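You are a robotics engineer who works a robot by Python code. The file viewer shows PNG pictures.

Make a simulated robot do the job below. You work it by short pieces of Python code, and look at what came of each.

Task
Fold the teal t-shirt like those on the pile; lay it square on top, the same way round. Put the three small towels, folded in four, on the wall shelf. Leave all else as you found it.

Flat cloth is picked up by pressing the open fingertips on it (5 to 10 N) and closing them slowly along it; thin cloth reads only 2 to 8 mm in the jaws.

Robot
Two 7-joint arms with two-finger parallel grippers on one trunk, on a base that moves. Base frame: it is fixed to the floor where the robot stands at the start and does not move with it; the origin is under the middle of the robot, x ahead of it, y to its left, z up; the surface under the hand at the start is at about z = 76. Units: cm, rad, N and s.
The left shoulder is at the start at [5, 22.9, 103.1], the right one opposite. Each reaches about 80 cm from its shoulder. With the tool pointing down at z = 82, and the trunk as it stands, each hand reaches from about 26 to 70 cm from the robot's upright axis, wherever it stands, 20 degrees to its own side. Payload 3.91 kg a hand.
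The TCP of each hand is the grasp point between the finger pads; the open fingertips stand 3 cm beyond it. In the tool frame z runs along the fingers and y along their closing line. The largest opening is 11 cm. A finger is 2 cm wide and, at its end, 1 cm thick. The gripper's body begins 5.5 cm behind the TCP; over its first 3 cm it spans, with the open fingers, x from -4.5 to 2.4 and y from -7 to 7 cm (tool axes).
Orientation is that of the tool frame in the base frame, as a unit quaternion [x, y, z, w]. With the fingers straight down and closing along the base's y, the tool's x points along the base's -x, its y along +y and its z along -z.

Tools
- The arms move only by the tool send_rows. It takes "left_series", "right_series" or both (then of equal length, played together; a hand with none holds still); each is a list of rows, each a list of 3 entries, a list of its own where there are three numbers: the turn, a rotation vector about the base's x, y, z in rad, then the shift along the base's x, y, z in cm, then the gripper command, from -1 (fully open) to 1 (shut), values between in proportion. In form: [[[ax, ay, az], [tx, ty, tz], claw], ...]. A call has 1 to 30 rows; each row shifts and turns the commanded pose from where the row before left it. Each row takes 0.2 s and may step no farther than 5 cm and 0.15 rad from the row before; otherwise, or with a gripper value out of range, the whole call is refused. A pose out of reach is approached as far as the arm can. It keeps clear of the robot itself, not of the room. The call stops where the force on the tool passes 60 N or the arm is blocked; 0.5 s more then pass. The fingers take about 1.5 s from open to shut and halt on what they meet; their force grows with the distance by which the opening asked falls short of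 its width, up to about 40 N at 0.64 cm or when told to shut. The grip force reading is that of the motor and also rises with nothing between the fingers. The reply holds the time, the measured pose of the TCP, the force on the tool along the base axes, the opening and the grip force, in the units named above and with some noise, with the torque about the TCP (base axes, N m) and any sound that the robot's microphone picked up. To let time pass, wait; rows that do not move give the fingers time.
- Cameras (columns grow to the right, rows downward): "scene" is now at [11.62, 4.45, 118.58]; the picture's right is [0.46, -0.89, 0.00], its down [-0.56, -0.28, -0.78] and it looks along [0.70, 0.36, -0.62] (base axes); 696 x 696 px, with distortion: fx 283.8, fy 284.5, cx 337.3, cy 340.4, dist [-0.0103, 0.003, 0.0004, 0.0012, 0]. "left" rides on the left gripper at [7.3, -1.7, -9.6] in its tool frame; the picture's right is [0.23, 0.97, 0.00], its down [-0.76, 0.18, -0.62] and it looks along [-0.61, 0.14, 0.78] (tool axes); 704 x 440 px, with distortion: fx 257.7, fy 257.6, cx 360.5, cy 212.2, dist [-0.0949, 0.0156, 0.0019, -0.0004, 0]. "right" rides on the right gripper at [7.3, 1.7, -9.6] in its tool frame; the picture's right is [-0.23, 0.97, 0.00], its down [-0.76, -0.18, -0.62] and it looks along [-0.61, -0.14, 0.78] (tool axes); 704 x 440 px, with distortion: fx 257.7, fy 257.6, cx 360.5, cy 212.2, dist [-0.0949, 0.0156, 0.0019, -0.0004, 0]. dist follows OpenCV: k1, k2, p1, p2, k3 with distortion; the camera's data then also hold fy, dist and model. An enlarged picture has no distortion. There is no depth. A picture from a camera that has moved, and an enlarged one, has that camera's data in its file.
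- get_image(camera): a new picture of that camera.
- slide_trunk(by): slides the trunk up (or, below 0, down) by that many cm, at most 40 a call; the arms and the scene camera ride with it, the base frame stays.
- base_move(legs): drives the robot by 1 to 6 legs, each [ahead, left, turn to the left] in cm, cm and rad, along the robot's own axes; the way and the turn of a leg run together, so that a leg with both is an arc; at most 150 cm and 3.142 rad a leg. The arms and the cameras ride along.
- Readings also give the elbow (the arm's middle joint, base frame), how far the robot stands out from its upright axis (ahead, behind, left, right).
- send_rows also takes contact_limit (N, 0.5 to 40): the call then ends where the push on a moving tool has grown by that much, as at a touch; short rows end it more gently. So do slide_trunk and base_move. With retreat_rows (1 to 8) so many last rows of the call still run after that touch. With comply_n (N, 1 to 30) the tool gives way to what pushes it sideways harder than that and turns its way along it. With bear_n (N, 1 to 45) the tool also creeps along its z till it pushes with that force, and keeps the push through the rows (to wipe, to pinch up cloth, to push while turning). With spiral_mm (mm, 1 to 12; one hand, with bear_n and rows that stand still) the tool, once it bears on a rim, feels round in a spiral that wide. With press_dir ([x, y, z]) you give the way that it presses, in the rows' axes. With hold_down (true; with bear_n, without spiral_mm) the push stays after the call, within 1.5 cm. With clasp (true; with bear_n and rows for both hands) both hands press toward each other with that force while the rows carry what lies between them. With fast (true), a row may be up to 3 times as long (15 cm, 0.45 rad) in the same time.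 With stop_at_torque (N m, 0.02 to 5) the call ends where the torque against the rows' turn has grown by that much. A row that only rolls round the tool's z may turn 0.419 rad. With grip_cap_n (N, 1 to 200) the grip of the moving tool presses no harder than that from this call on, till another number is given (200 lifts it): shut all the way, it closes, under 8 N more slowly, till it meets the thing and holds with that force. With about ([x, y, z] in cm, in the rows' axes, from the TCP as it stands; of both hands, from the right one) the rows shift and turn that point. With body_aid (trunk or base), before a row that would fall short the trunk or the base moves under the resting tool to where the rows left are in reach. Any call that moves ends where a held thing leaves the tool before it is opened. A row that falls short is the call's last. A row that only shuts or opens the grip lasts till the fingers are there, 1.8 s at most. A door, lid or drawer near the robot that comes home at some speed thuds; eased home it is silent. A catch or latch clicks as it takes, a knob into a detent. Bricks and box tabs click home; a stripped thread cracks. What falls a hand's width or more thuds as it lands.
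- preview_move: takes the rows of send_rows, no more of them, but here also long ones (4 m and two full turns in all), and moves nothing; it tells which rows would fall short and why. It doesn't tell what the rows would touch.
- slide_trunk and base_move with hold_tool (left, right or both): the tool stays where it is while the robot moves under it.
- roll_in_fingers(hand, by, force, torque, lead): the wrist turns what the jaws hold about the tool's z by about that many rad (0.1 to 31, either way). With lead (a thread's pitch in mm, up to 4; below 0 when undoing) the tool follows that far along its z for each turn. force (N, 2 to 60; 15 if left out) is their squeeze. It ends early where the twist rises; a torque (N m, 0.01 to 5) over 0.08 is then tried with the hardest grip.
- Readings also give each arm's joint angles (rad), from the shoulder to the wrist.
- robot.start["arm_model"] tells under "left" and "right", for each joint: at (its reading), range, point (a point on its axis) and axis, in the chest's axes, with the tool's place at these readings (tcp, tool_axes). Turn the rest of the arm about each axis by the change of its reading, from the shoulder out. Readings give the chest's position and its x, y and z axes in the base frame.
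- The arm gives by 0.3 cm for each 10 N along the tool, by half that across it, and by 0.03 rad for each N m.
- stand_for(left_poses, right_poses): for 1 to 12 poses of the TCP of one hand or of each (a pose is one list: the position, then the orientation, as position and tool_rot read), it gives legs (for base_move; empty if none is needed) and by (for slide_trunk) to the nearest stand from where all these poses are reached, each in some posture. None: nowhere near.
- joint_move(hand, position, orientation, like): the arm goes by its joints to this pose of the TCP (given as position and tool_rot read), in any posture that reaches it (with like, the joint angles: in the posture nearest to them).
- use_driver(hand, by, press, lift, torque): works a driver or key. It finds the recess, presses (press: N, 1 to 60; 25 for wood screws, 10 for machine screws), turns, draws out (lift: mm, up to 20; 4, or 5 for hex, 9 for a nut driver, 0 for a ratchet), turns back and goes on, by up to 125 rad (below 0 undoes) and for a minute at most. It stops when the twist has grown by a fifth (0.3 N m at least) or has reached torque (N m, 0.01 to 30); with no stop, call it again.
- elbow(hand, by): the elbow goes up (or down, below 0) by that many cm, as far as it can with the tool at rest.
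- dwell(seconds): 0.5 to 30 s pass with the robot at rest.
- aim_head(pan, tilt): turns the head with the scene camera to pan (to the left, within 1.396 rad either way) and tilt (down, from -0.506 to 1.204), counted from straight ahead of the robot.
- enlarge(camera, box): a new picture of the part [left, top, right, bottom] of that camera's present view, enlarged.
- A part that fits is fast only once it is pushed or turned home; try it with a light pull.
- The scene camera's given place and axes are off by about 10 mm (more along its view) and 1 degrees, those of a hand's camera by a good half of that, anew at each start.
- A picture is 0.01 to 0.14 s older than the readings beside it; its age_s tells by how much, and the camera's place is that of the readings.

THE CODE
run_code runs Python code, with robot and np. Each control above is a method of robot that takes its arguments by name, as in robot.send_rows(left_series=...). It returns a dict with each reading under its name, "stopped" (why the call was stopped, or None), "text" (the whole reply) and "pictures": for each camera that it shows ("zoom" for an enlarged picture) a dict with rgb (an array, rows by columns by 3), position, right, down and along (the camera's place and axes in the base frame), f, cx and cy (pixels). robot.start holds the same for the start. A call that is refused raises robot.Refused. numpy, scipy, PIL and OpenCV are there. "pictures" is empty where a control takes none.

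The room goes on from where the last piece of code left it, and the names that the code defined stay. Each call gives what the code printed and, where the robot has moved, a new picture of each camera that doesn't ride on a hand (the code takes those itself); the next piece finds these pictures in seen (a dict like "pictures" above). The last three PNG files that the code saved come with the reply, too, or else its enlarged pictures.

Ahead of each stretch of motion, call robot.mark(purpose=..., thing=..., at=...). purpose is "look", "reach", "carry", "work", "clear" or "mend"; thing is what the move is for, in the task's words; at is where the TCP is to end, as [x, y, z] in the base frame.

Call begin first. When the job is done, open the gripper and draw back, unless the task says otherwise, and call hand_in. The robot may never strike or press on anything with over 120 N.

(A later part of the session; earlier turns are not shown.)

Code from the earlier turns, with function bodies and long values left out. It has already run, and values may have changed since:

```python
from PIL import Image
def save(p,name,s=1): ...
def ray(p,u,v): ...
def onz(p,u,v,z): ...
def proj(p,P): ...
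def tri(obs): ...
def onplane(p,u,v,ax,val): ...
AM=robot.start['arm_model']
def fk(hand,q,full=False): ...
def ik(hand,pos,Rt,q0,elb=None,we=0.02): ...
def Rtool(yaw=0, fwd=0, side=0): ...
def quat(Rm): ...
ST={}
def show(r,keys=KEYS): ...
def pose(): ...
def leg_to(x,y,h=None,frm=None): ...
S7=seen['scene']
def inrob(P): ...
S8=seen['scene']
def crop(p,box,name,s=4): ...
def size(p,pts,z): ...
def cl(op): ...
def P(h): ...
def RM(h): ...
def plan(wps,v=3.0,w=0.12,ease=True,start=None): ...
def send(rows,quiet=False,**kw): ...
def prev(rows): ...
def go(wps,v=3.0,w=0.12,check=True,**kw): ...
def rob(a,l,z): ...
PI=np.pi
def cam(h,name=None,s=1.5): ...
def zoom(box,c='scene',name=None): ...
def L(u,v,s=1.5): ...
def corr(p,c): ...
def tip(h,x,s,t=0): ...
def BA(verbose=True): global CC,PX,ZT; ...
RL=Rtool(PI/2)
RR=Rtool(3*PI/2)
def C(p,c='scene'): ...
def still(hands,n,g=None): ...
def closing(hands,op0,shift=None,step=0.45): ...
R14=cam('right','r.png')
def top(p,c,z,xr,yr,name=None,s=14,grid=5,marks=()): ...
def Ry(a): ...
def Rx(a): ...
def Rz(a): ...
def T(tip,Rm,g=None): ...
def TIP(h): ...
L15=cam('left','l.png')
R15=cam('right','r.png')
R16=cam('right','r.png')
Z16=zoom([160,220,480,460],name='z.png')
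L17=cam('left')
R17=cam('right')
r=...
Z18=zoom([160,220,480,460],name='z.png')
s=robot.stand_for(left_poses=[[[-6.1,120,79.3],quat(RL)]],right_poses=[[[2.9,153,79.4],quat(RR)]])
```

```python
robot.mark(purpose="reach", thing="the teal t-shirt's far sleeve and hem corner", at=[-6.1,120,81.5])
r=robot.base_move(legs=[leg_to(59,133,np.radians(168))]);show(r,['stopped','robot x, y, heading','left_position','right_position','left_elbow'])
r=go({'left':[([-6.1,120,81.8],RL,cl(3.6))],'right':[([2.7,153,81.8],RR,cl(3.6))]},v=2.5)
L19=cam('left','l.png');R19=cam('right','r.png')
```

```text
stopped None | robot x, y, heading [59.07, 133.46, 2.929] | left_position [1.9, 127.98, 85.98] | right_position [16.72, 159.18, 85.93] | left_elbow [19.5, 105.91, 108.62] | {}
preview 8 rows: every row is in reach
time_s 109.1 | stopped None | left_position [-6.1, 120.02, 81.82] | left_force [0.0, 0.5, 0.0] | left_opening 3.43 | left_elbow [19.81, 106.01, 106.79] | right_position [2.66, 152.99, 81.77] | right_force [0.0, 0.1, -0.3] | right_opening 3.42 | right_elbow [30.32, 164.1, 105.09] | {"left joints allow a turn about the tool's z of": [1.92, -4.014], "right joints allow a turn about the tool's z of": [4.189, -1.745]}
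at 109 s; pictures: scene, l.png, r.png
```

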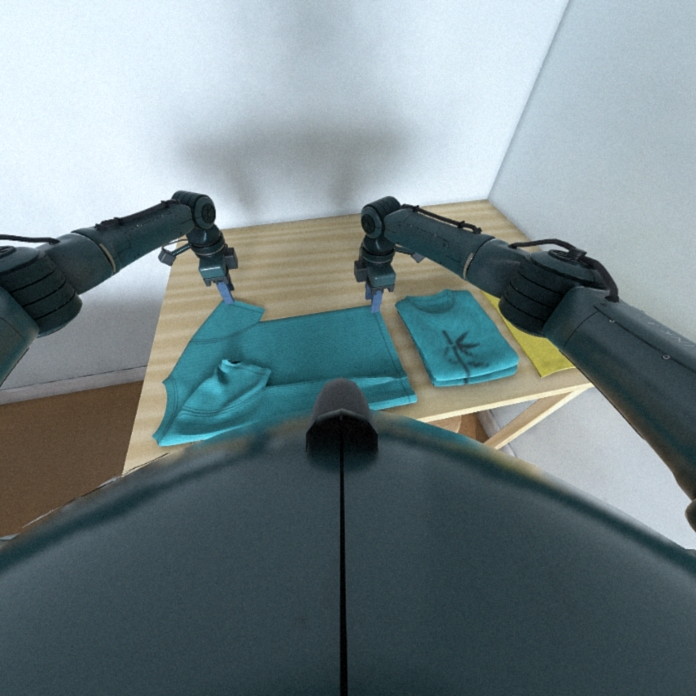

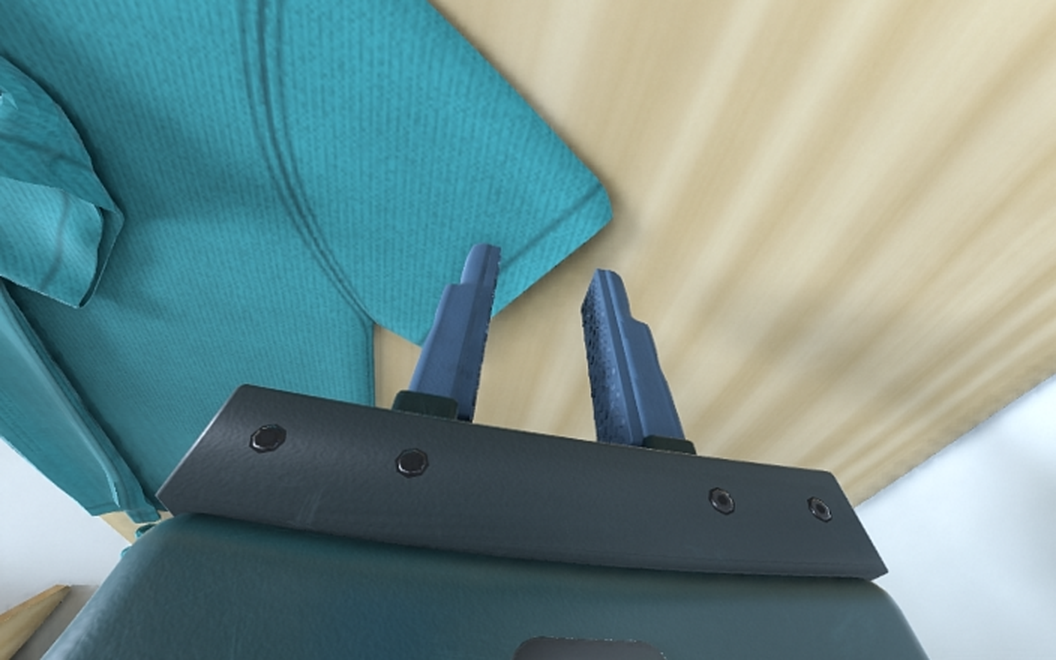

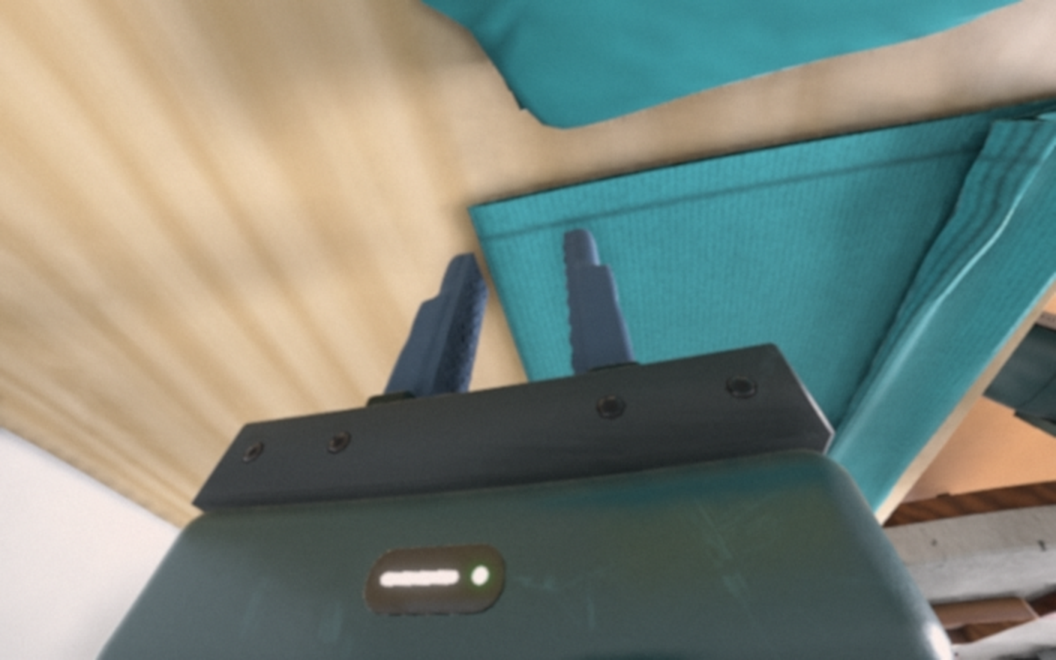

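```python
def hl(p,c,u,v,z): return onz(C(p,c),*L(u,v),z)
print([hl(L19,'left',u,v,ZT+.4) for u,v in[(612,212),(600,180),(500,312),(421,347),(374,323)]])
print([hl(R19,'right',u,v,ZT+.4) for u,v in[(469,208),(528,382),(992,120),(985,113)]])
```

```text
[array([ -8.31, 117.74,  76.48]), array([ -7.44, 116.65,  76.48]), array([ -4.9 , 123.68,  76.48]), array([ -1.36, 126.85,  76.48]), array([  0.99, 125.8 ,  76.48])]
[array([  0.66, 154.8 ,  76.48]), array([  0.42, 143.92,  76.48]), array([ 21.93, 154.24,  76.48]), array([ 21.51, 154.57,  76.48])]
at 109 s; pictures: none, as the robot has not moved
```

```python
r=go({'left':[([-6.15,119.8,79.9],RL,None)],'right':[([2.0,152.9,80.0],RR,None)]},v=1.0,check=False,quiet=True)
r=send(still(['left','right'],4),bear_n=7)
robot.mark(purpose="work", thing="the teal t-shirt (pinch the far side)", at=[-5,119.8,79.3])
if min(r['left_force'][2],r['right_force'][2])>4:
    r=send(closing(['left','right'],3.5,shift={'left':[1.0,0,0],'right':[1.0,0,0]}),bear_n=7)
L20=cam('left','l.png');R20=cam('right','r.png')
```

```text
time_s 111.4 | stopped None | left_position [-6.14, 119.81, 79.11] | left_force [-0.1, -0.8, 7.2] | left_opening 3.43 | left_elbow [19.98, 107.09, 105.39] | right_position [1.96, 152.92, 79.55] | right_force [-1.9, 0.6, 6.3] | right_opening 3.7 | right_elbow [29.99, 161.91, 104.42] | {'left_mean force': [-0.15, -0.08, 2.84], 'right_mean force': [-1.0, 0.56, 3.73], "left joints allow a turn about the tool's z of": [1.92, -4.014], "right joints allow a turn about the tool's z of": [4.189, -1.745]}
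time_s 113.2 | stopped None | left_position [-5.18, 119.91, 79.09] | left_force [-1.0, 1.2, 8.5] | left_opening 0.2 | left_elbow [20.29, 105.7, 105.29] | right_position [2.95, 152.93, 79.59] | right_force [-1.6, -0.5, 6.8] | right_opening 0.35 | right_elbow [30.51, 163.49, 104.01] | {'left_mean force': [-1.68, 0.73, 6.75], 'right_mean force': [-1.57, -0.18, 6.84], "left joints allow a turn about the tool's z of": [1.92, -4.014], "right joints allow a turn about the tool's z of": [4.189, -1.745]}
at 113 s; pictures: scene, l.png, r.png
```

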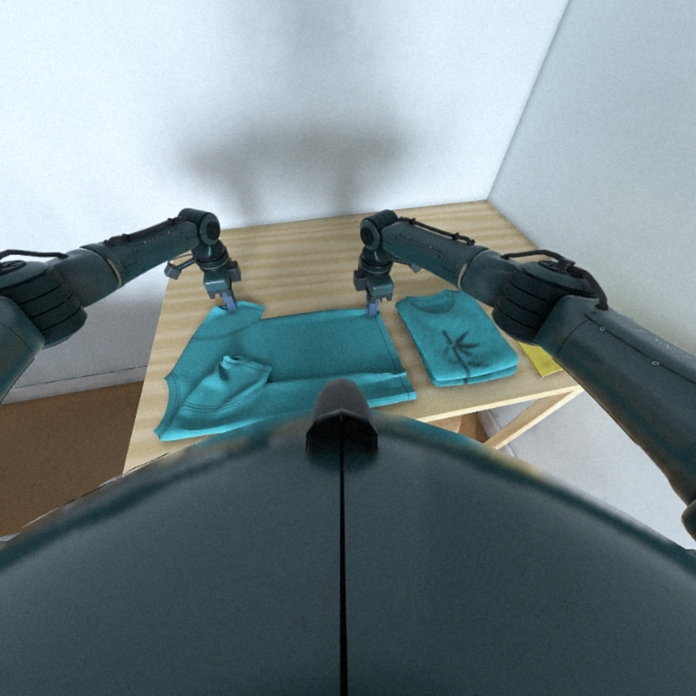

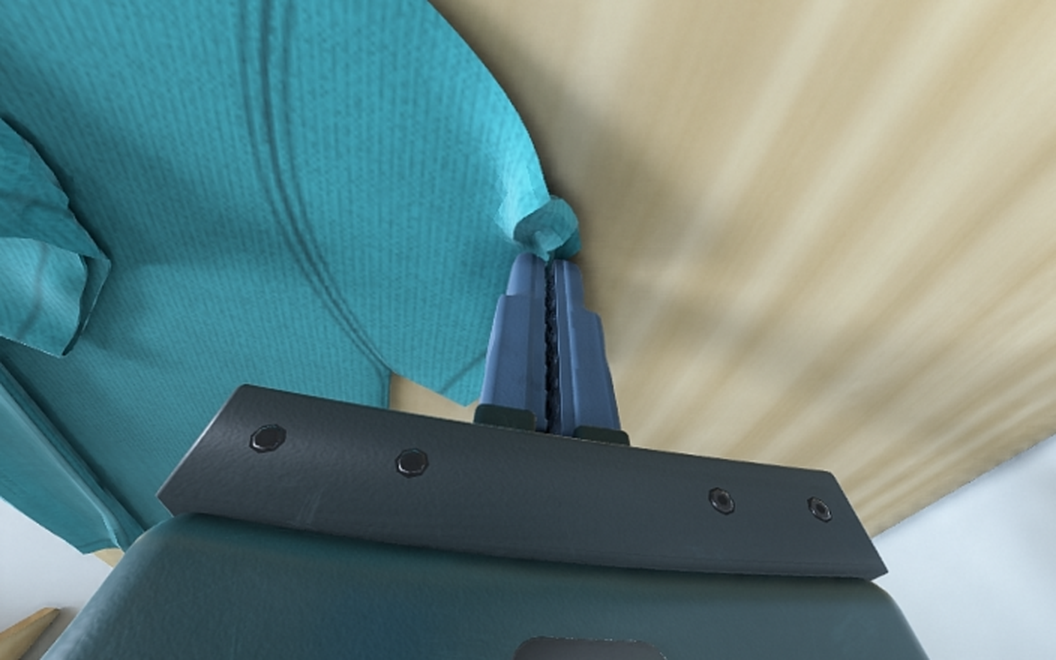

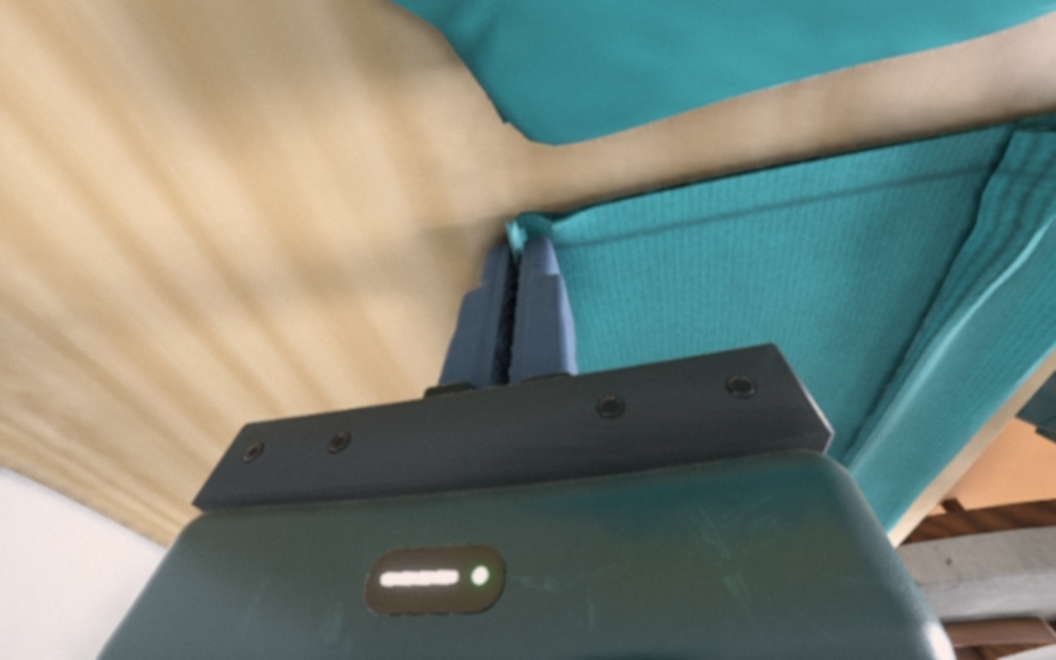

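```python
robot.mark(purpose="work", thing="the teal t-shirt (fold the far side in)", at=[23,119.9,81.7])
r=go({'left':[T([1.3,119.9,83.8],Ry(.15)@RL),T([8.8,119.9,88.6],Ry(.35)@RL),T([15,119.9,84.2],Ry(.5)@RL),T([21.3,119.9,79.3],Ry(.62)@RL)],
      'right':[T([5.2,152.9,79.8],Ry(.15)@RR),T([8.3,152.9,81.7],Ry(.35)@RR),T([10.6,152.9,80.2],Ry(.55)@RR),T([12.5,152.9,78.7],Ry(.7)@RR)]},v=1.5)
L21=cam('left','l.png');R21=cam('right','r.png');Z21=zoom([130,240,450,480])
_=top(Z21,'scene',ZT+.5,(-5,35),(100,165),'t1.png',15)
```

```text
preview 26 rows: every row is in reach
time_s 118.8 | stopped None | left_position [23.08, 119.8, 81.33] | left_force [-0.2, 0.1, 0.2] | left_opening 0.2 | left_elbow [29.31, 90.79, 103.4] | right_position [14.57, 152.97, 80.54] | right_force [-0.3, 0.5, 0.2] | right_opening 0.34 | right_elbow [42.0, 178.29, 99.98] | {"left joints allow a turn about the tool's z of": [3.84, -4.189], "right joints allow a turn about the tool's z of": [3.84, -3.665]}
at 119 s; pictures: scene, l.png, r.png, t1.png
```

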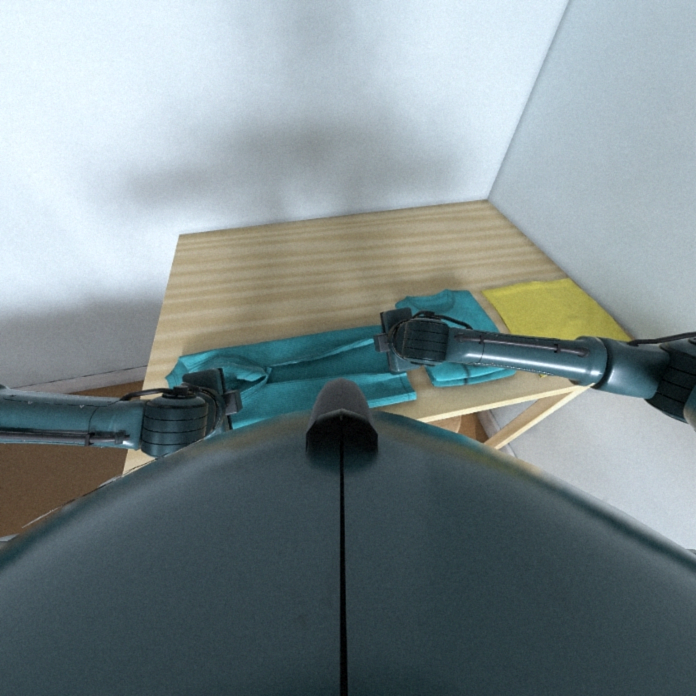

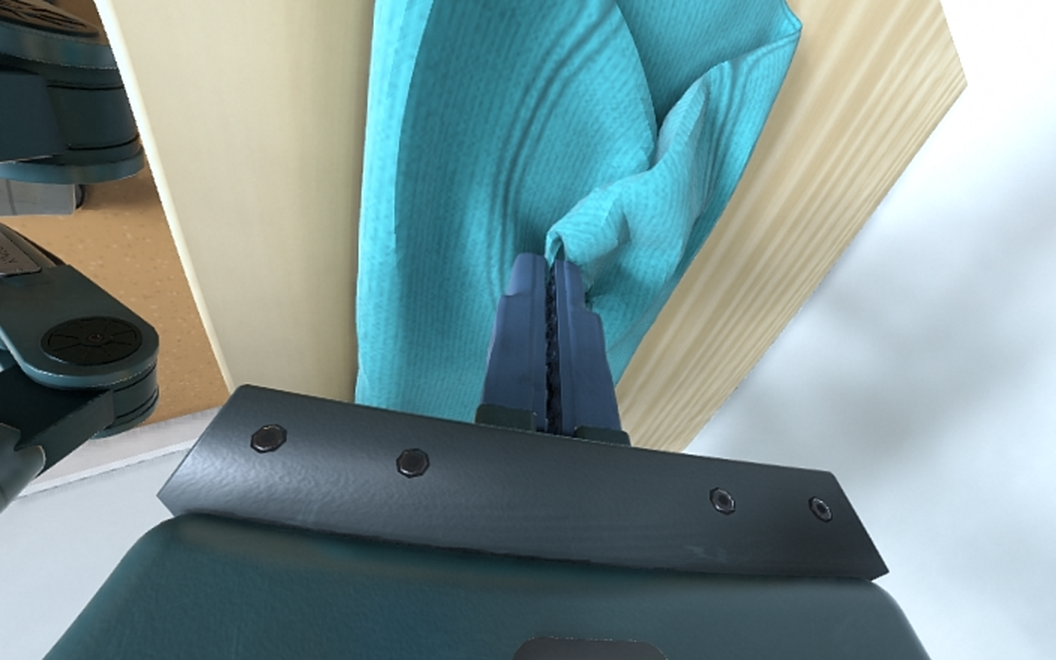

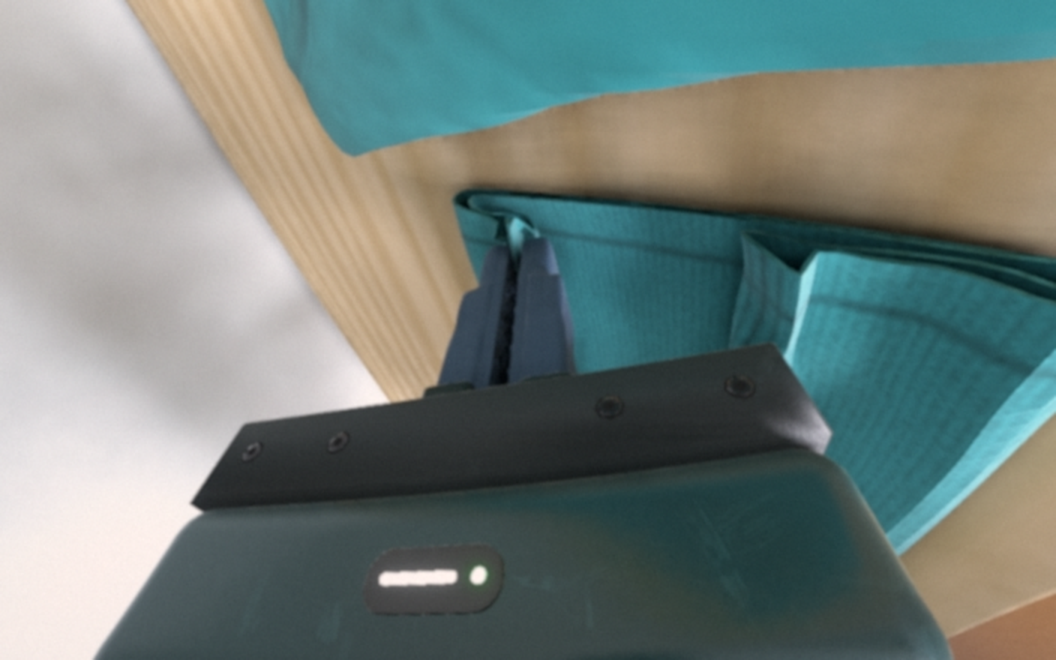

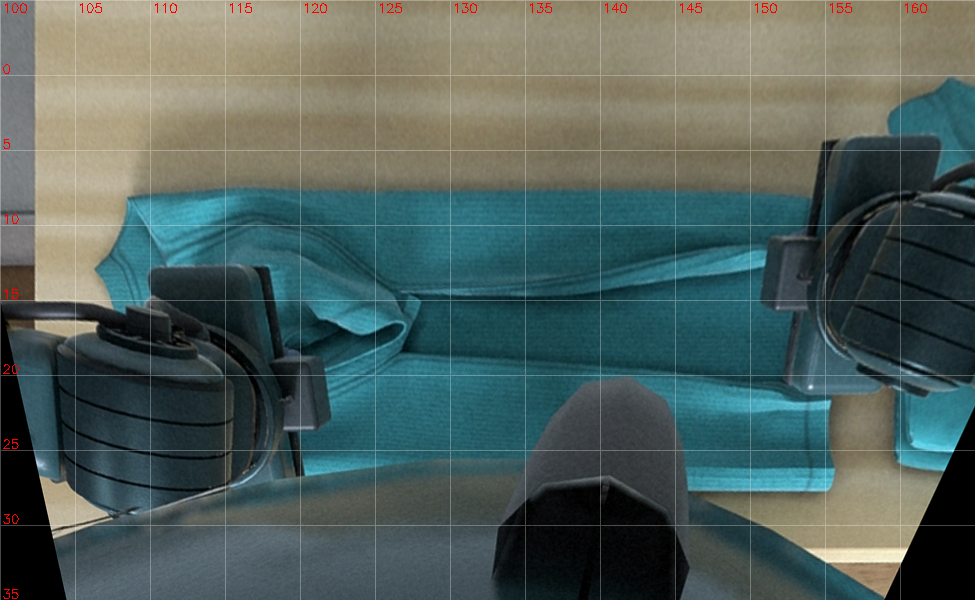

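```python
r=go({'left':[T([22.9,120.1,79.0],Ry(.62)@RL)],'right':[T([13.3,152.9,78.5],Ry(.7)@RR)]},v=0.8,check=False,quiet=True)
robot.mark(purpose="clear", thing="the teal t-shirt's far flap", at=[26,122,90])
r=send(still(['left','right'],2,cl(2.4)),quiet=True)
r=go({'left':[T([25.2,120.1,78.7],Ry(.4)@RL),T([27.5,120.1,78.6],Ry(.2)@RL),T([28,121,84],Ry(.1)@RL,cl(3.6))],
      'right':[T([15.5,152.9,77.9],Ry(.4)@RR),T([18.3,152.9,77.8],Ry(.2)@RR),T([22,153,84],Ry(.1)@RR,cl(3.6))]},v=[1.0,1.0,2.5])
L22=cam('left','l.png');R22=cam('right','r.png');Z22=zoom([130,240,450,480])
_=top(Z22,'scene',ZT+.7,(-5,35),(100,165),'t1.png',15)
```

```text
preview 9 rows: every row is in reach
time_s 123.3 | stopped None | left_position [28.28, 121.01, 87.03] | left_force [-0.1, 0.2, -0.1] | left_opening 3.7 | left_elbow [27.41, 91.1, 107.11] | right_position [22.31, 152.99, 87.01] | right_force [-0.1, 0.2, -0.2] | right_opening 3.7 | right_elbow [39.5, 178.91, 104.89] | {"left joints allow a turn about the tool's z of": [3.316, -3.142], "right joints allow a turn about the tool's z of": [3.665, -2.618]}
at 123 s; pictures: scene, l.png, r.png, t1.png
```

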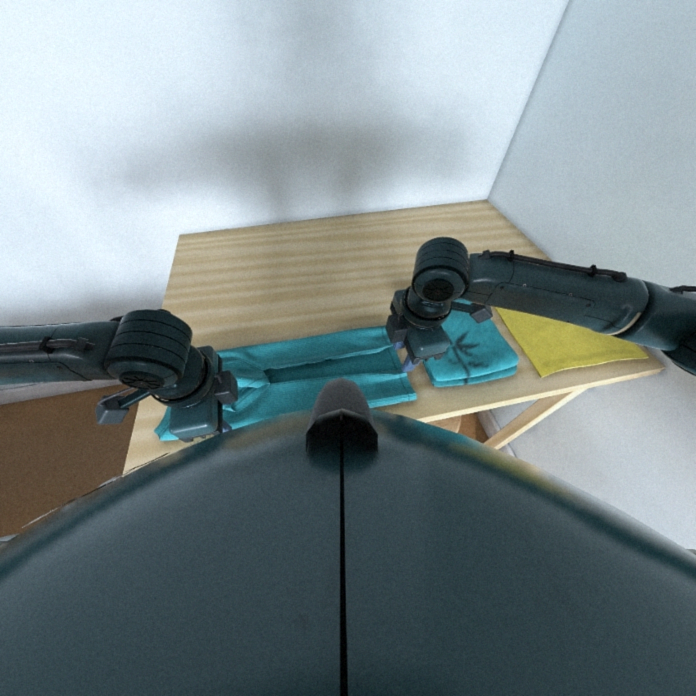

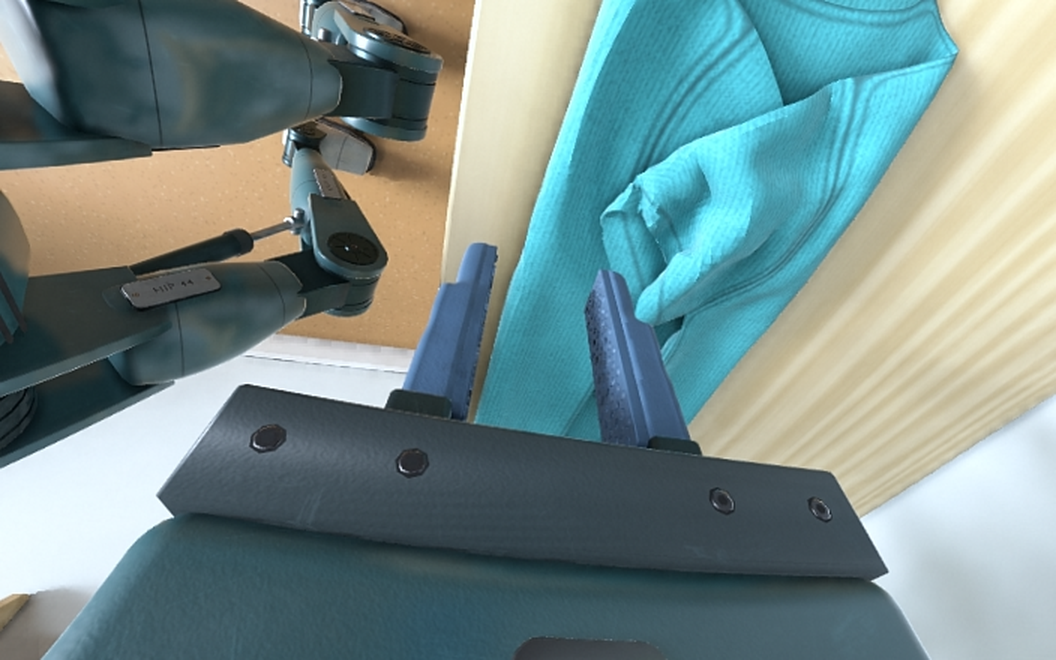

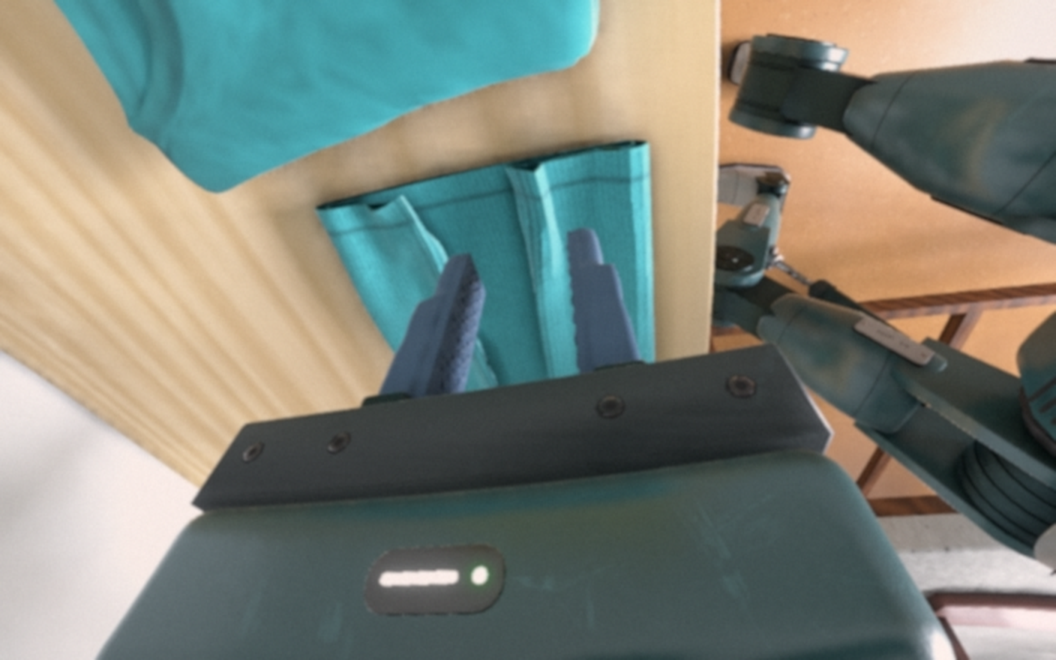

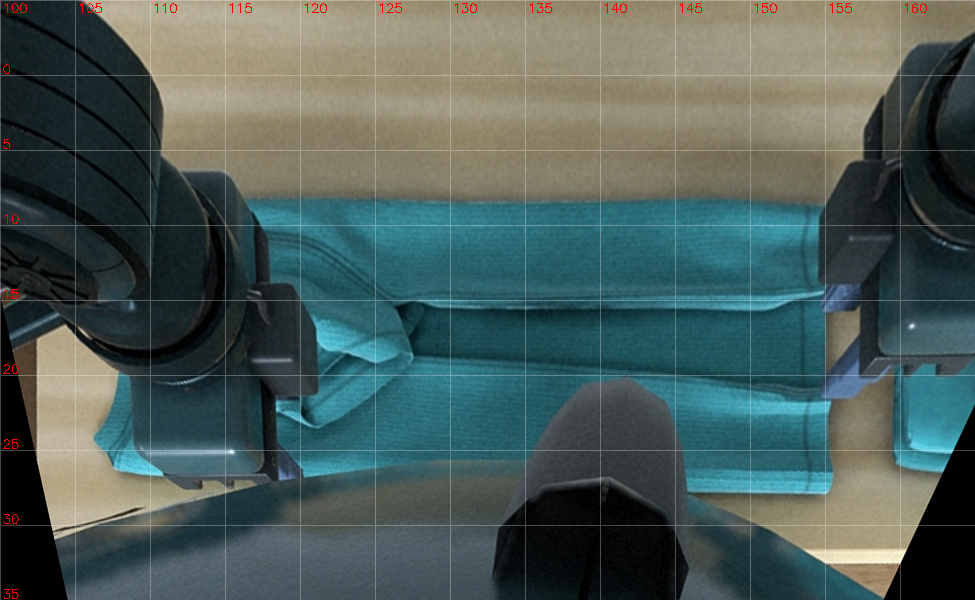

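```python
print('hem',[hl(R22,'right',u,v,ZT+.6) for u,v in[(317,208),(403,196),(505,167),(648,142)]],'near edge',hl(R22,'right',654,358,ZT+.6))
print('shoulder',[hl(L22,'left',u,v,ZT+.6) for u,v in[(958,51),(690,420),(602,2),(478,420)]])
def foldplan(tl,tr,ty,ye=110.5):
    A=Ry(tl)@Rtool(0);B=Ry(tr)@Rtool(PI)
    Lw=[T([14,140,86],Ry(tl/2)@Rtool(.5)),T([11.3,153.4,79],A),T([11.3,153.4,76.6],A),T([11.3,132,96],Rx(ty/2)@A),T([11.3,ye,79.5],Rx(ty)@A)]
    Rw=[T([25,153.4,84],Ry(tr)@Rtool(PI+.4)),T([24.9,153.4,79],B),T([24.9,153.4,76.6],B),T([24.5,132,96],Rx(ty/2)@B),T([24.2,ye,79.5],Rx(ty)@B)]
    return plan({'left':Lw,'right':Rw},v=4,w=.14)
for tl,tr,ty in[(0,0,0),(0,.3,0),(0.1,.4,0.3),(0.15,.45,0.5)]:
    print(tl,tr,ty);prev(foldplan(tl,tr,ty))
```

```text
hem [array([  8.34, 154.79,  76.68]), array([ 14.12, 154.31,  76.68]), array([ 20.34, 154.68,  76.68]), array([ 27.64, 154.56,  76.68])] near edge [ 27.17 139.53  76.68]
shoulder [array([  9.  , 108.44,  76.68]), array([  9.41, 137.92,  76.68]), array([ 27.  , 111.89,  76.68]), array([ 28.14, 139.75,  76.68])]
0 0 0
preview 32 rows: right hand would fall short: row 15, 16 (row 15: joint 2 at its end (1 is at the shoulder); short by 5.8 cm and 0.0 rad; no clear posture reaches the last pose from here; it does with the base 0.0 cm ahead and 10.0 to the left and the trunk moved by -30.0; with body_aid the robot looks for a place from which the rows are in reach)
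0 0.3 0
preview 32 rows: right hand would fall short: row 15, 16 (row 15: joint 2 at its end (1 is at the shoulder); short by 5.1 cm and 0.0 rad; no clear posture reaches the last pose from here; it does with the base -7.1 cm ahead and 7.1 to the left and the trunk moved by -30.0; with body_aid the robot looks for a place from which the rows are in reach)
0.1 0.4 0.3
preview 32 rows: right hand would fall short: row 14, 15, 16 (row 14: joint 2 at its end (1 is at the shoulder); short by 3.2 cm and 0.017 rad; no clear posture reaches the last pose from here; it does with the base 0.0 cm ahead and 20.0 to the left and the trunk moved by -30.0; with body_aid the robot looks for a place from which the rows are in reach)
0.15 0.45 0.5
preview 32 rows: right hand would fall short: row 14, 15, 16 (row 14: joint 2, 6 at its end (1 is at the shoulder); short by 6.1 cm and 0.07 rad; no clear posture reaches the last pose from here; it does with the base 0.0 cm ahead and 20.0 to the left and the trunk moved by -30.0; with body_aid the robot looks for a place from which the rows are in reach)
at 123 s; pictures: scene
```

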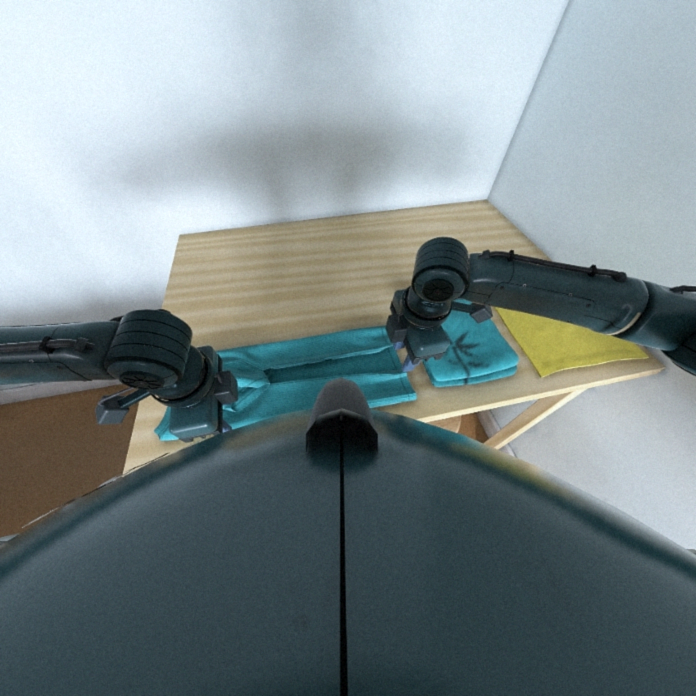

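```python
def segd(a,b,c,d):
    t=np.linspace(0,1,15)[:,None];A=a+(b-a)*t;B=c+(d-c)*t
    return np.linalg.norm(A[:,None]-B[None],axis=2).min()
def iks(hand,pos,Rt,base,cz,q0=None,elb=None):
    Rb=Rz(base[2]);o=np.array([base[0],base[1],cz])
    q0=np.array(ST[hand+'_joint angles']) if q0 is None else q0
    q,e1,e2,el=ik(hand,Rb.T@(pos-o),Rb.T@Rt,q0,elb)
    t,Rm,pts=fk(hand,q,True)
    rg=np.array(AM[hand]['range']);m=np.minimum(q-rg[:,0],rg[:,1]-q)
    return dict(q=q,err=e1+30*e2,el=Rb@pts[3]+o,wr=Rb@pts[5]+o,tcp=Rb@t+o,m=m.min(),j=int(m.argmin())+1,el_r=pts[3],wr_r=pts[5])
def pair(wl,wr,base,cz):
    a=iks('left',wl[0],wl[1],base,cz);b=iks('right',wr[0],wr[1],base,cz)
    d=min(segd(a[i],a[j],b[k],b[l]) for i,j in(('el','wr'),('wr','tcp')) for k,l in(('el','wr'),('wr','tcp')))
    return f"L err {a['err']:.1f} m {a['m']:.2f} j{a['j']} el {a['el']} | R err {b['err']:.1f} m {b['m']:.2f} j{b['j']} el {b['el']} wr_r {b['wr_r']}| d {d:.1f}"
for h in(185,195,205):
  for ty in(.3,.55):
    A=Ry(0.05)@Rtool(0);B=Ry(.3)@Rtool(PI);base=[60,131,np.radians(h)]
    print(h,ty,pair(T([11.5,110.5,79.5],Rx(ty)@A),T([24.2,110.5,79.5],Rx(ty)@B),base,114.2))
  print('  apex',pair(T([11.5,131,96],Rx(.2)@A),T([24.5,131,96],Rx(.2)@B),base,114.2))
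  print('  fold-end pinch',pair(T([11.5,131,76.6],A),T([24.5,131,76.6],B),base,114.2))
```

```text
185 0.3 L err 0.0 m 0.52 j7 el [ 36.65  86.4  104.48] | R err 4.2 m 0.02 j2 el [ 29.66 137.88 100.81] wr_r [ 31.26  20.51 -14.28]| d 13.6
185 0.55 L err 0.0 m 0.29 j7 el [ 39.35  85.64 101.39] | R err 10.0 m 0.02 j2 el [ 30.16 137.93  99.94] wr_r [ 31.09  20.47 -15.52]| d 14.7
  apex L err 0.0 m 0.43 j6 el [ 26.85 100.85 111.47] | R err 0.0 m 0.02 j6 el [ 22.05 155.27 112.66] wr_r [29.27  1.63  2.4 ]| d 13.7
  fold-end pinch L err 0.0 m 0.45 j2 el [ 27.57 105.6  104.53] | R err 0.0 m 0.14 j6 el [ 36.09 159.31  88.84] wr_r [ 28.9   -2.54 -16.58]| d 13.7
195 0.3 L err 0.0 m 0.41 j7 el [ 38.54  89.09 103.5 ] | R err 0.0 m 0.02 j6 el [ 29.67 134.28  97.64] wr_r [ 35.23  18.21 -14.61]| d 9.6
195 0.55 L err 0.0 m 0.20 j7 el [ 40.73  88.61 100.4 ] | R err 3.8 m 0.02 j2 el [ 28.35 132.36 101.97] wr_r [ 35.81  19.78 -16.12]| d 9.7
  apex L err 0.0 m 0.35 j2 el [ 30.45 103.1  111.85] | R err 0.0 m 0.02 j6 el [ 18.25 153.88 113.43] wr_r [29.11 -3.48  2.4 ]| d 13.7
  fold-end pinch L err 0.0 m 0.19 j2 el [ 31.66 108.45 104.32] | R err 0.0 m 0.11 j6 el [ 33.11 159.69  88.85] wr_r [ 28.02  -7.52 -16.58]| d 13.7
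205 0.3 L err 0.0 m 0.27 j7 el [ 40.38  92.85 103.32] | R err 0.0 m 0.02 j6 el [ 24.   133.6   98.93] wr_r [ 37.85  11.82 -14.61]| d 7.5
205 0.55 L err 0.0 m 0.07 j7 el [ 41.87  92.58 100.72] | R err 0.0 m 0.02 j6 el [ 25.73 128.6  103.24] wr_r [ 39.87  16.14 -16.77]| d 4.9
  apex L err 0.0 m 0.09 j2 el [ 34.18 106.31 112.46] | R err 0.0 m 0.02 j6 el [ 14.82 152.04 114.  ] wr_r [28.06 -8.48  2.4 ]| d 12.6
  fold-end pinch L err 2.6 m 0.02 j2 el [ 36.02 109.33 103.45] | R err 0.0 m 0.11 j6 el [ 29.77 159.98  89.67] wr_r [ 26.29 -12.27 -16.58]| d 12.6
at 123 s; pictures: none, as the robot has not moved
```

```python
A=Ry(0.12)@Rtool(0);B=Ry(.35)@Rtool(PI)
b0=list(pose())
print('pinch',pair(T([11.3,153.4,76.6],A),T([24.7,153.4,76.6],B),b0,114.2))
print('pull',pair(T([11.3,162,90],Rx(.4)@A),T([24.7,162,90],Rx(.4)@B),b0,114.2))
print('apex',pair(T([11.3,142,96],Rx(.4)@A),T([24.7,142,96],Rx(.4)@B),b0,114.2))
for h in(185,190,195):
  base=[60,133,np.radians(h)]
  print(h,'apex',pair(T([11.3,142,96],Rx(.4)@A),T([24.7,142,96],Rx(.4)@B),base,114.2))
  for ty in(.4,.6): print('  ',ty,pair(T([11.5,121.5,79.5],Rx(ty)@A),T([24.2,121.5,79.5],Rx(ty)@B),base,114.2))
  print('   fold-end pinch',pair(T([11.5,141,76.6],A),T([24.5,141,76.6],B),base,114.2))
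Lw=[T([14,140,86],Ry(.06)@Rtool(.5)),T([11.3,153.4,79],A),T([11.3,153.4,76.6],A),T([11.3,162,90],Rx(.4)@A),T([11.3,142,96],Rx(.4)@A)]
Rw=[T([25,153.4,84],Ry(.35)@Rtool(PI+.4)),T([24.7,153.4,79],B),T([24.7,153.4,76.6],B),T([24.7,162,90],Rx(.4)@B),T([24.7,142,96],Rx(.4)@B)]
prev(plan({'left':Lw,'right':Rw},v=4,w=.14))
```

```text
pinch L err 0.0 m 0.23 j2 el [ 22.92 125.38 104.67] | R err 0.0 m 0.34 j4 el [ 48.74 178.36  94.24] wr_r [ 30.44 -13.86 -16.93]| d 14.0
pull L err 0.0 m 0.27 j2 el [ 21.24 124.34 109.11] | R err 0.0 m 0.02 j6 el [ 43.14 181.49 103.83] wr_r [ 30.55 -14.4   -5.16]| d 14.0
apex L err 0.0 m 0.65 j6 el [ 19.45 104.45 110.58] | R err 0.0 m 0.02 j6 el [ 28.75 163.82 115.57] wr_r [26.34  5.16  0.84]| d 14.0
185 apex L err 0.0 m 0.48 j2 el [ 26.34 106.7  110.37] | R err 0.0 m 0.02 j6 el [ 22.91 162.47 117.06] wr_r [27.58 -3.37  0.84]| d 14.0
   0.4 L err 0.0 m 0.72 j7 el [ 34.47  91.2  103.58] | R err 0.0 m 0.02 j6 el [ 28.16 143.27 100.04] wr_r [ 29.87  17.   -15.66]| d 13.3
   0.6 L err 0.0 m 0.52 j7 el [ 37.13  90.05 100.72] | R err 1.0 m 0.02 j2 el [ 28.49 139.83 103.19] wr_r [ 30.22  19.8  -17.49]| d 12.5
   fold-end pinch L err 0.0 m 0.21 j2 el [ 27.94 115.   104.6 ] | R err 0.0 m 0.24 j6 el [ 38.7  169.55  90.55] wr_r [ 27.16 -10.42 -16.93]| d 13.6
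190 apex L err 0.0 m 0.35 j2 el [ 28.27 107.68 110.42] | R err 0.0 m 0.02 j6 el [ 21.02 161.75 117.42] wr_r [27.18 -5.76  0.84]| d 14.0
   0.4 L err 0.0 m 0.66 j7 el [ 35.77  92.37 102.93] | R err 0.0 m 0.02 j6 el [ 25.75 142.84 100.69] wr_r [ 31.24  14.34 -15.66]| d 12.7
   0.6 L err 0.0 m 0.47 j7 el [38.27 91.39 99.98] | R err 0.0 m 0.02 j6 el [ 26.63 138.53 103.94] wr_r [ 31.86  17.9  -17.63]| d 11.2
   fold-end pinch L err 0.0 m 0.08 j2 el [ 30.32 116.4  104.54] | R err 0.0 m 0.23 j4 el [ 36.81 170.09  91.32] wr_r [ 26.15 -12.75 -16.93]| d 13.6
195 apex L err 0.0 m 0.23 j2 el [ 30.25 108.85 110.54] | R err 0.0 m 0.02 j6 el [ 19.2  160.92 117.71] wr_r [26.58 -8.11  0.84]| d 14.0
   0.4 L err 0.0 m 0.59 j7 el [ 37.08  93.76 102.47] | R err 0.0 m 0.02 j6 el [ 23.5  142.25 101.23] wr_r [ 32.37  11.56 -15.66]| d 11.9
   0.6 L err 0.0 m 0.41 j7 el [39.36 92.92 99.53] | R err 0.0 m 0.02 j6 el [ 24.42 137.93 104.37] wr_r [ 33.3   15.06 -17.63]| d 10.3
   fold-end pinch L err 1.8 m 0.02 j2 el [ 32.72 115.85 103.22] | R err 0.0 m 0.17 j4 el [ 34.62 170.58  92.51] wr_r [ 24.94 -14.98 -16.93]| d 13.0
preview 30 rows: every row is in reach
at 123 s; pictures: scene
```

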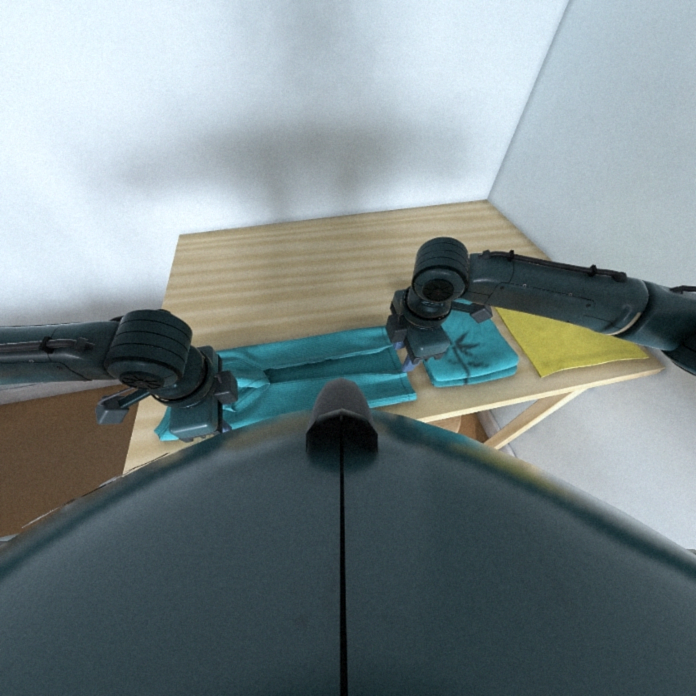

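```python
A=Ry(0.08)@Rtool(0);B=Ry(.22)@Rtool(PI)
robot.mark(purpose="reach", thing="the teal t-shirt's hem", at=[11.4,153.2,82])
r=go({'left':[T([14,138,85],Ry(.08)@Rtool(.55),cl(4)),T([11.2,153.1,79.3],A,cl(4))],
      'right':[T([25,153.3,82.5],Ry(.22)@Rtool(PI+.5),cl(4)),T([24.8,153.1,79.3],B,cl(4))]},v=3,w=.14)
L23=cam('left','l.png');R23=cam('right','r.png');Z23=zoom([130,240,450,480])
_=top(Z23,'scene',ZT+.7,(-5,35),(100,165),'t1.png',15)
```

```text
preview 15 rows: every row is in reach
time_s 126.8 | stopped None | left_position [11.55, 153.12, 82.23] | left_force [-0.2, 0.2, 0.2] | left_opening 4.0 | left_elbow [22.5, 125.2, 106.31] | right_position [25.5, 153.11, 82.21] | right_force [-0.2, 0.6, 0.1] | right_opening 4.0 | right_elbow [44.71, 178.99, 98.19] | {"left joints allow a turn about the tool's z of": [1.222, -4.887], "right joints allow a turn about the tool's z of": [2.618, -4.712]}
at 127 s; pictures: scene, l.png, r.png, t1.png
```

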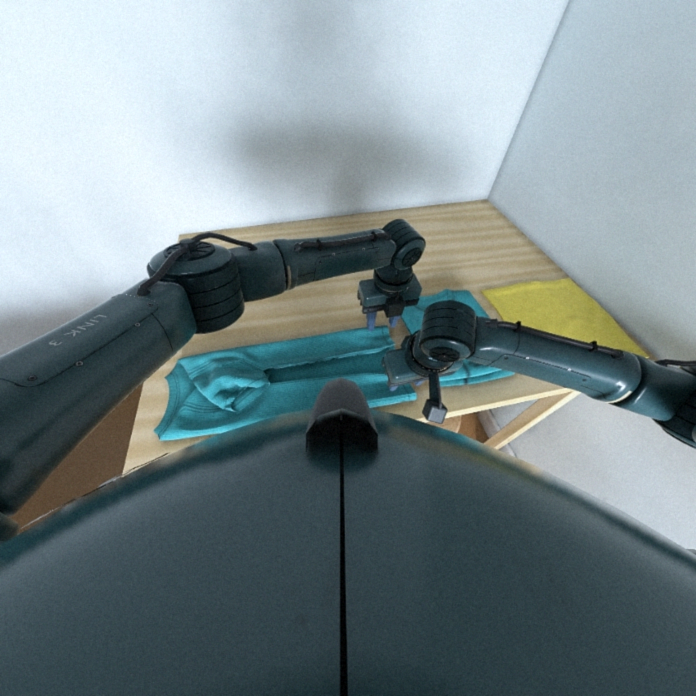

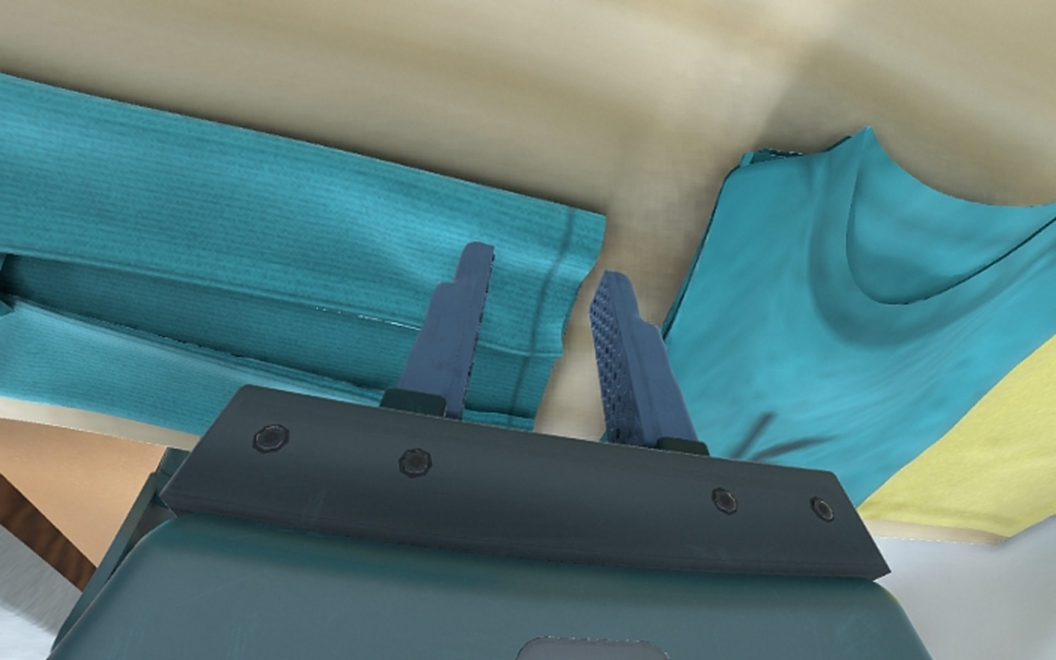

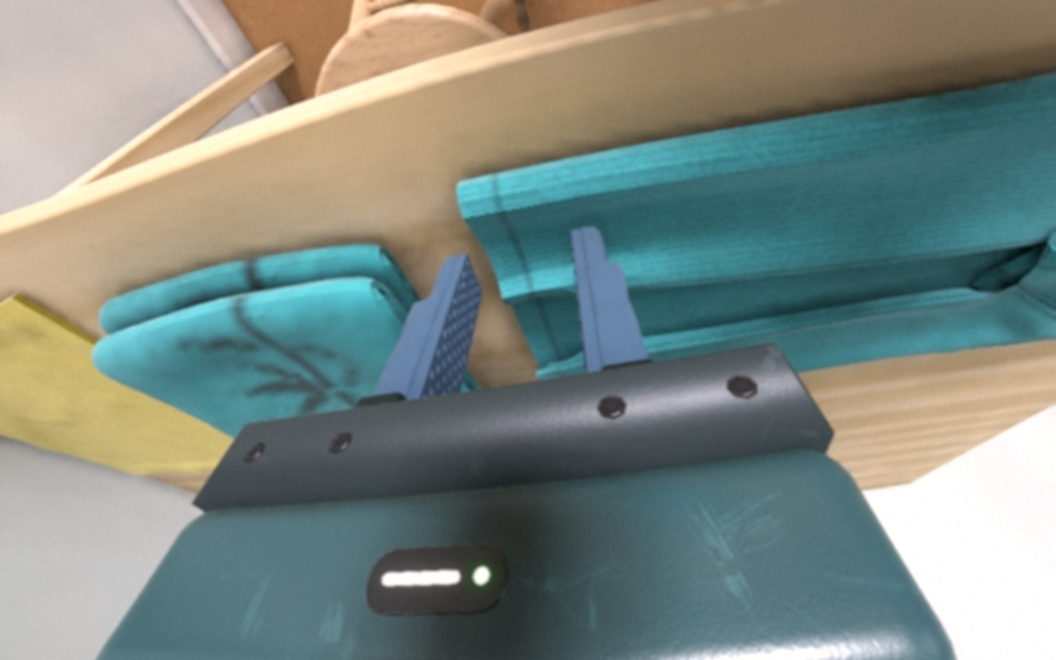

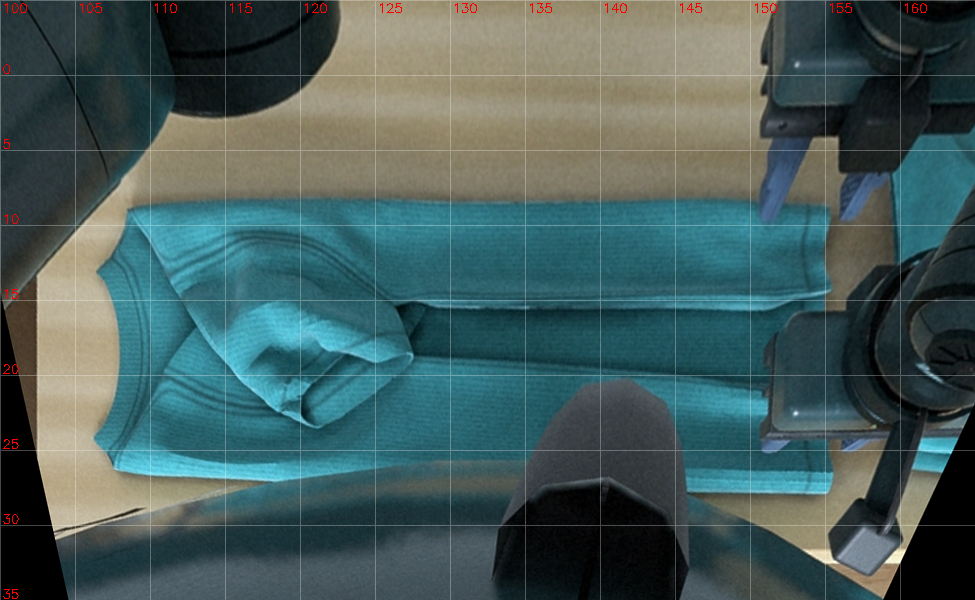

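```python
a=[hl(L23,'left',u,v,ZT+.6) for u,v in[(605,215),(580,287),(555,385)]];b=[hl(R23,'right',u,v,ZT+.6) for u,v in[(457,185),(485,255),(520,325)]]
print(a,b)
yl=a[1][1]+0.45-2.0;yr=b[1][1]+0.45-2.0
print(yl,yr)
if abs(yl-153.1)<1 and abs(yr-153.1)<1:
    r=go({'left':[T([11.2,yl,77.4],A)],'right':[T([24.9,yr,77.7],B)]},v=1.0,check=False,quiet=True)
    r=send(still(['left','right'],4),bear_n=7)
    robot.mark(purpose="work", thing="the teal t-shirt (pinch the hem)", at=[11.4,153,79.5])
    if min(r['left_force'][2],r['right_force'][2])>4:
        r=send(closing(['left','right'],4.0),bear_n=7)
    L24=cam('left','l.png');R24=cam('right','r.png')
```

```text
[array([  9.33, 155.2 ,  76.68]), array([ 12.78, 155.18,  76.68]), array([ 18.84, 155.64,  76.68])] [array([ 27.15, 155.24,  76.68]), array([ 23.38, 155.38,  76.68]), array([ 17.86, 155.23,  76.68])]
153.62820196210268 153.83377865364324
time_s 129.0 | stopped None | left_position [11.31, 153.6, 79.49] | left_force [-0.1, 0.3, 2.5] | left_opening 4.0 | left_elbow [23.51, 126.09, 104.9] | right_position [25.35, 153.83, 79.81] | right_force [0.8, 1.1, 4.4] | right_opening 3.99 | right_elbow [45.6, 179.21, 97.6] | {'left_mean force': [-0.05, 0.25, 1.07], 'right_mean force': [0.13, 0.38, 1.03], "left joints allow a turn about the tool's z of": [1.047, -5.061], "right joints allow a turn about the tool's z of": [2.793, -4.712]}
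at 129 s; pictures: scene, l.png, r.png
```

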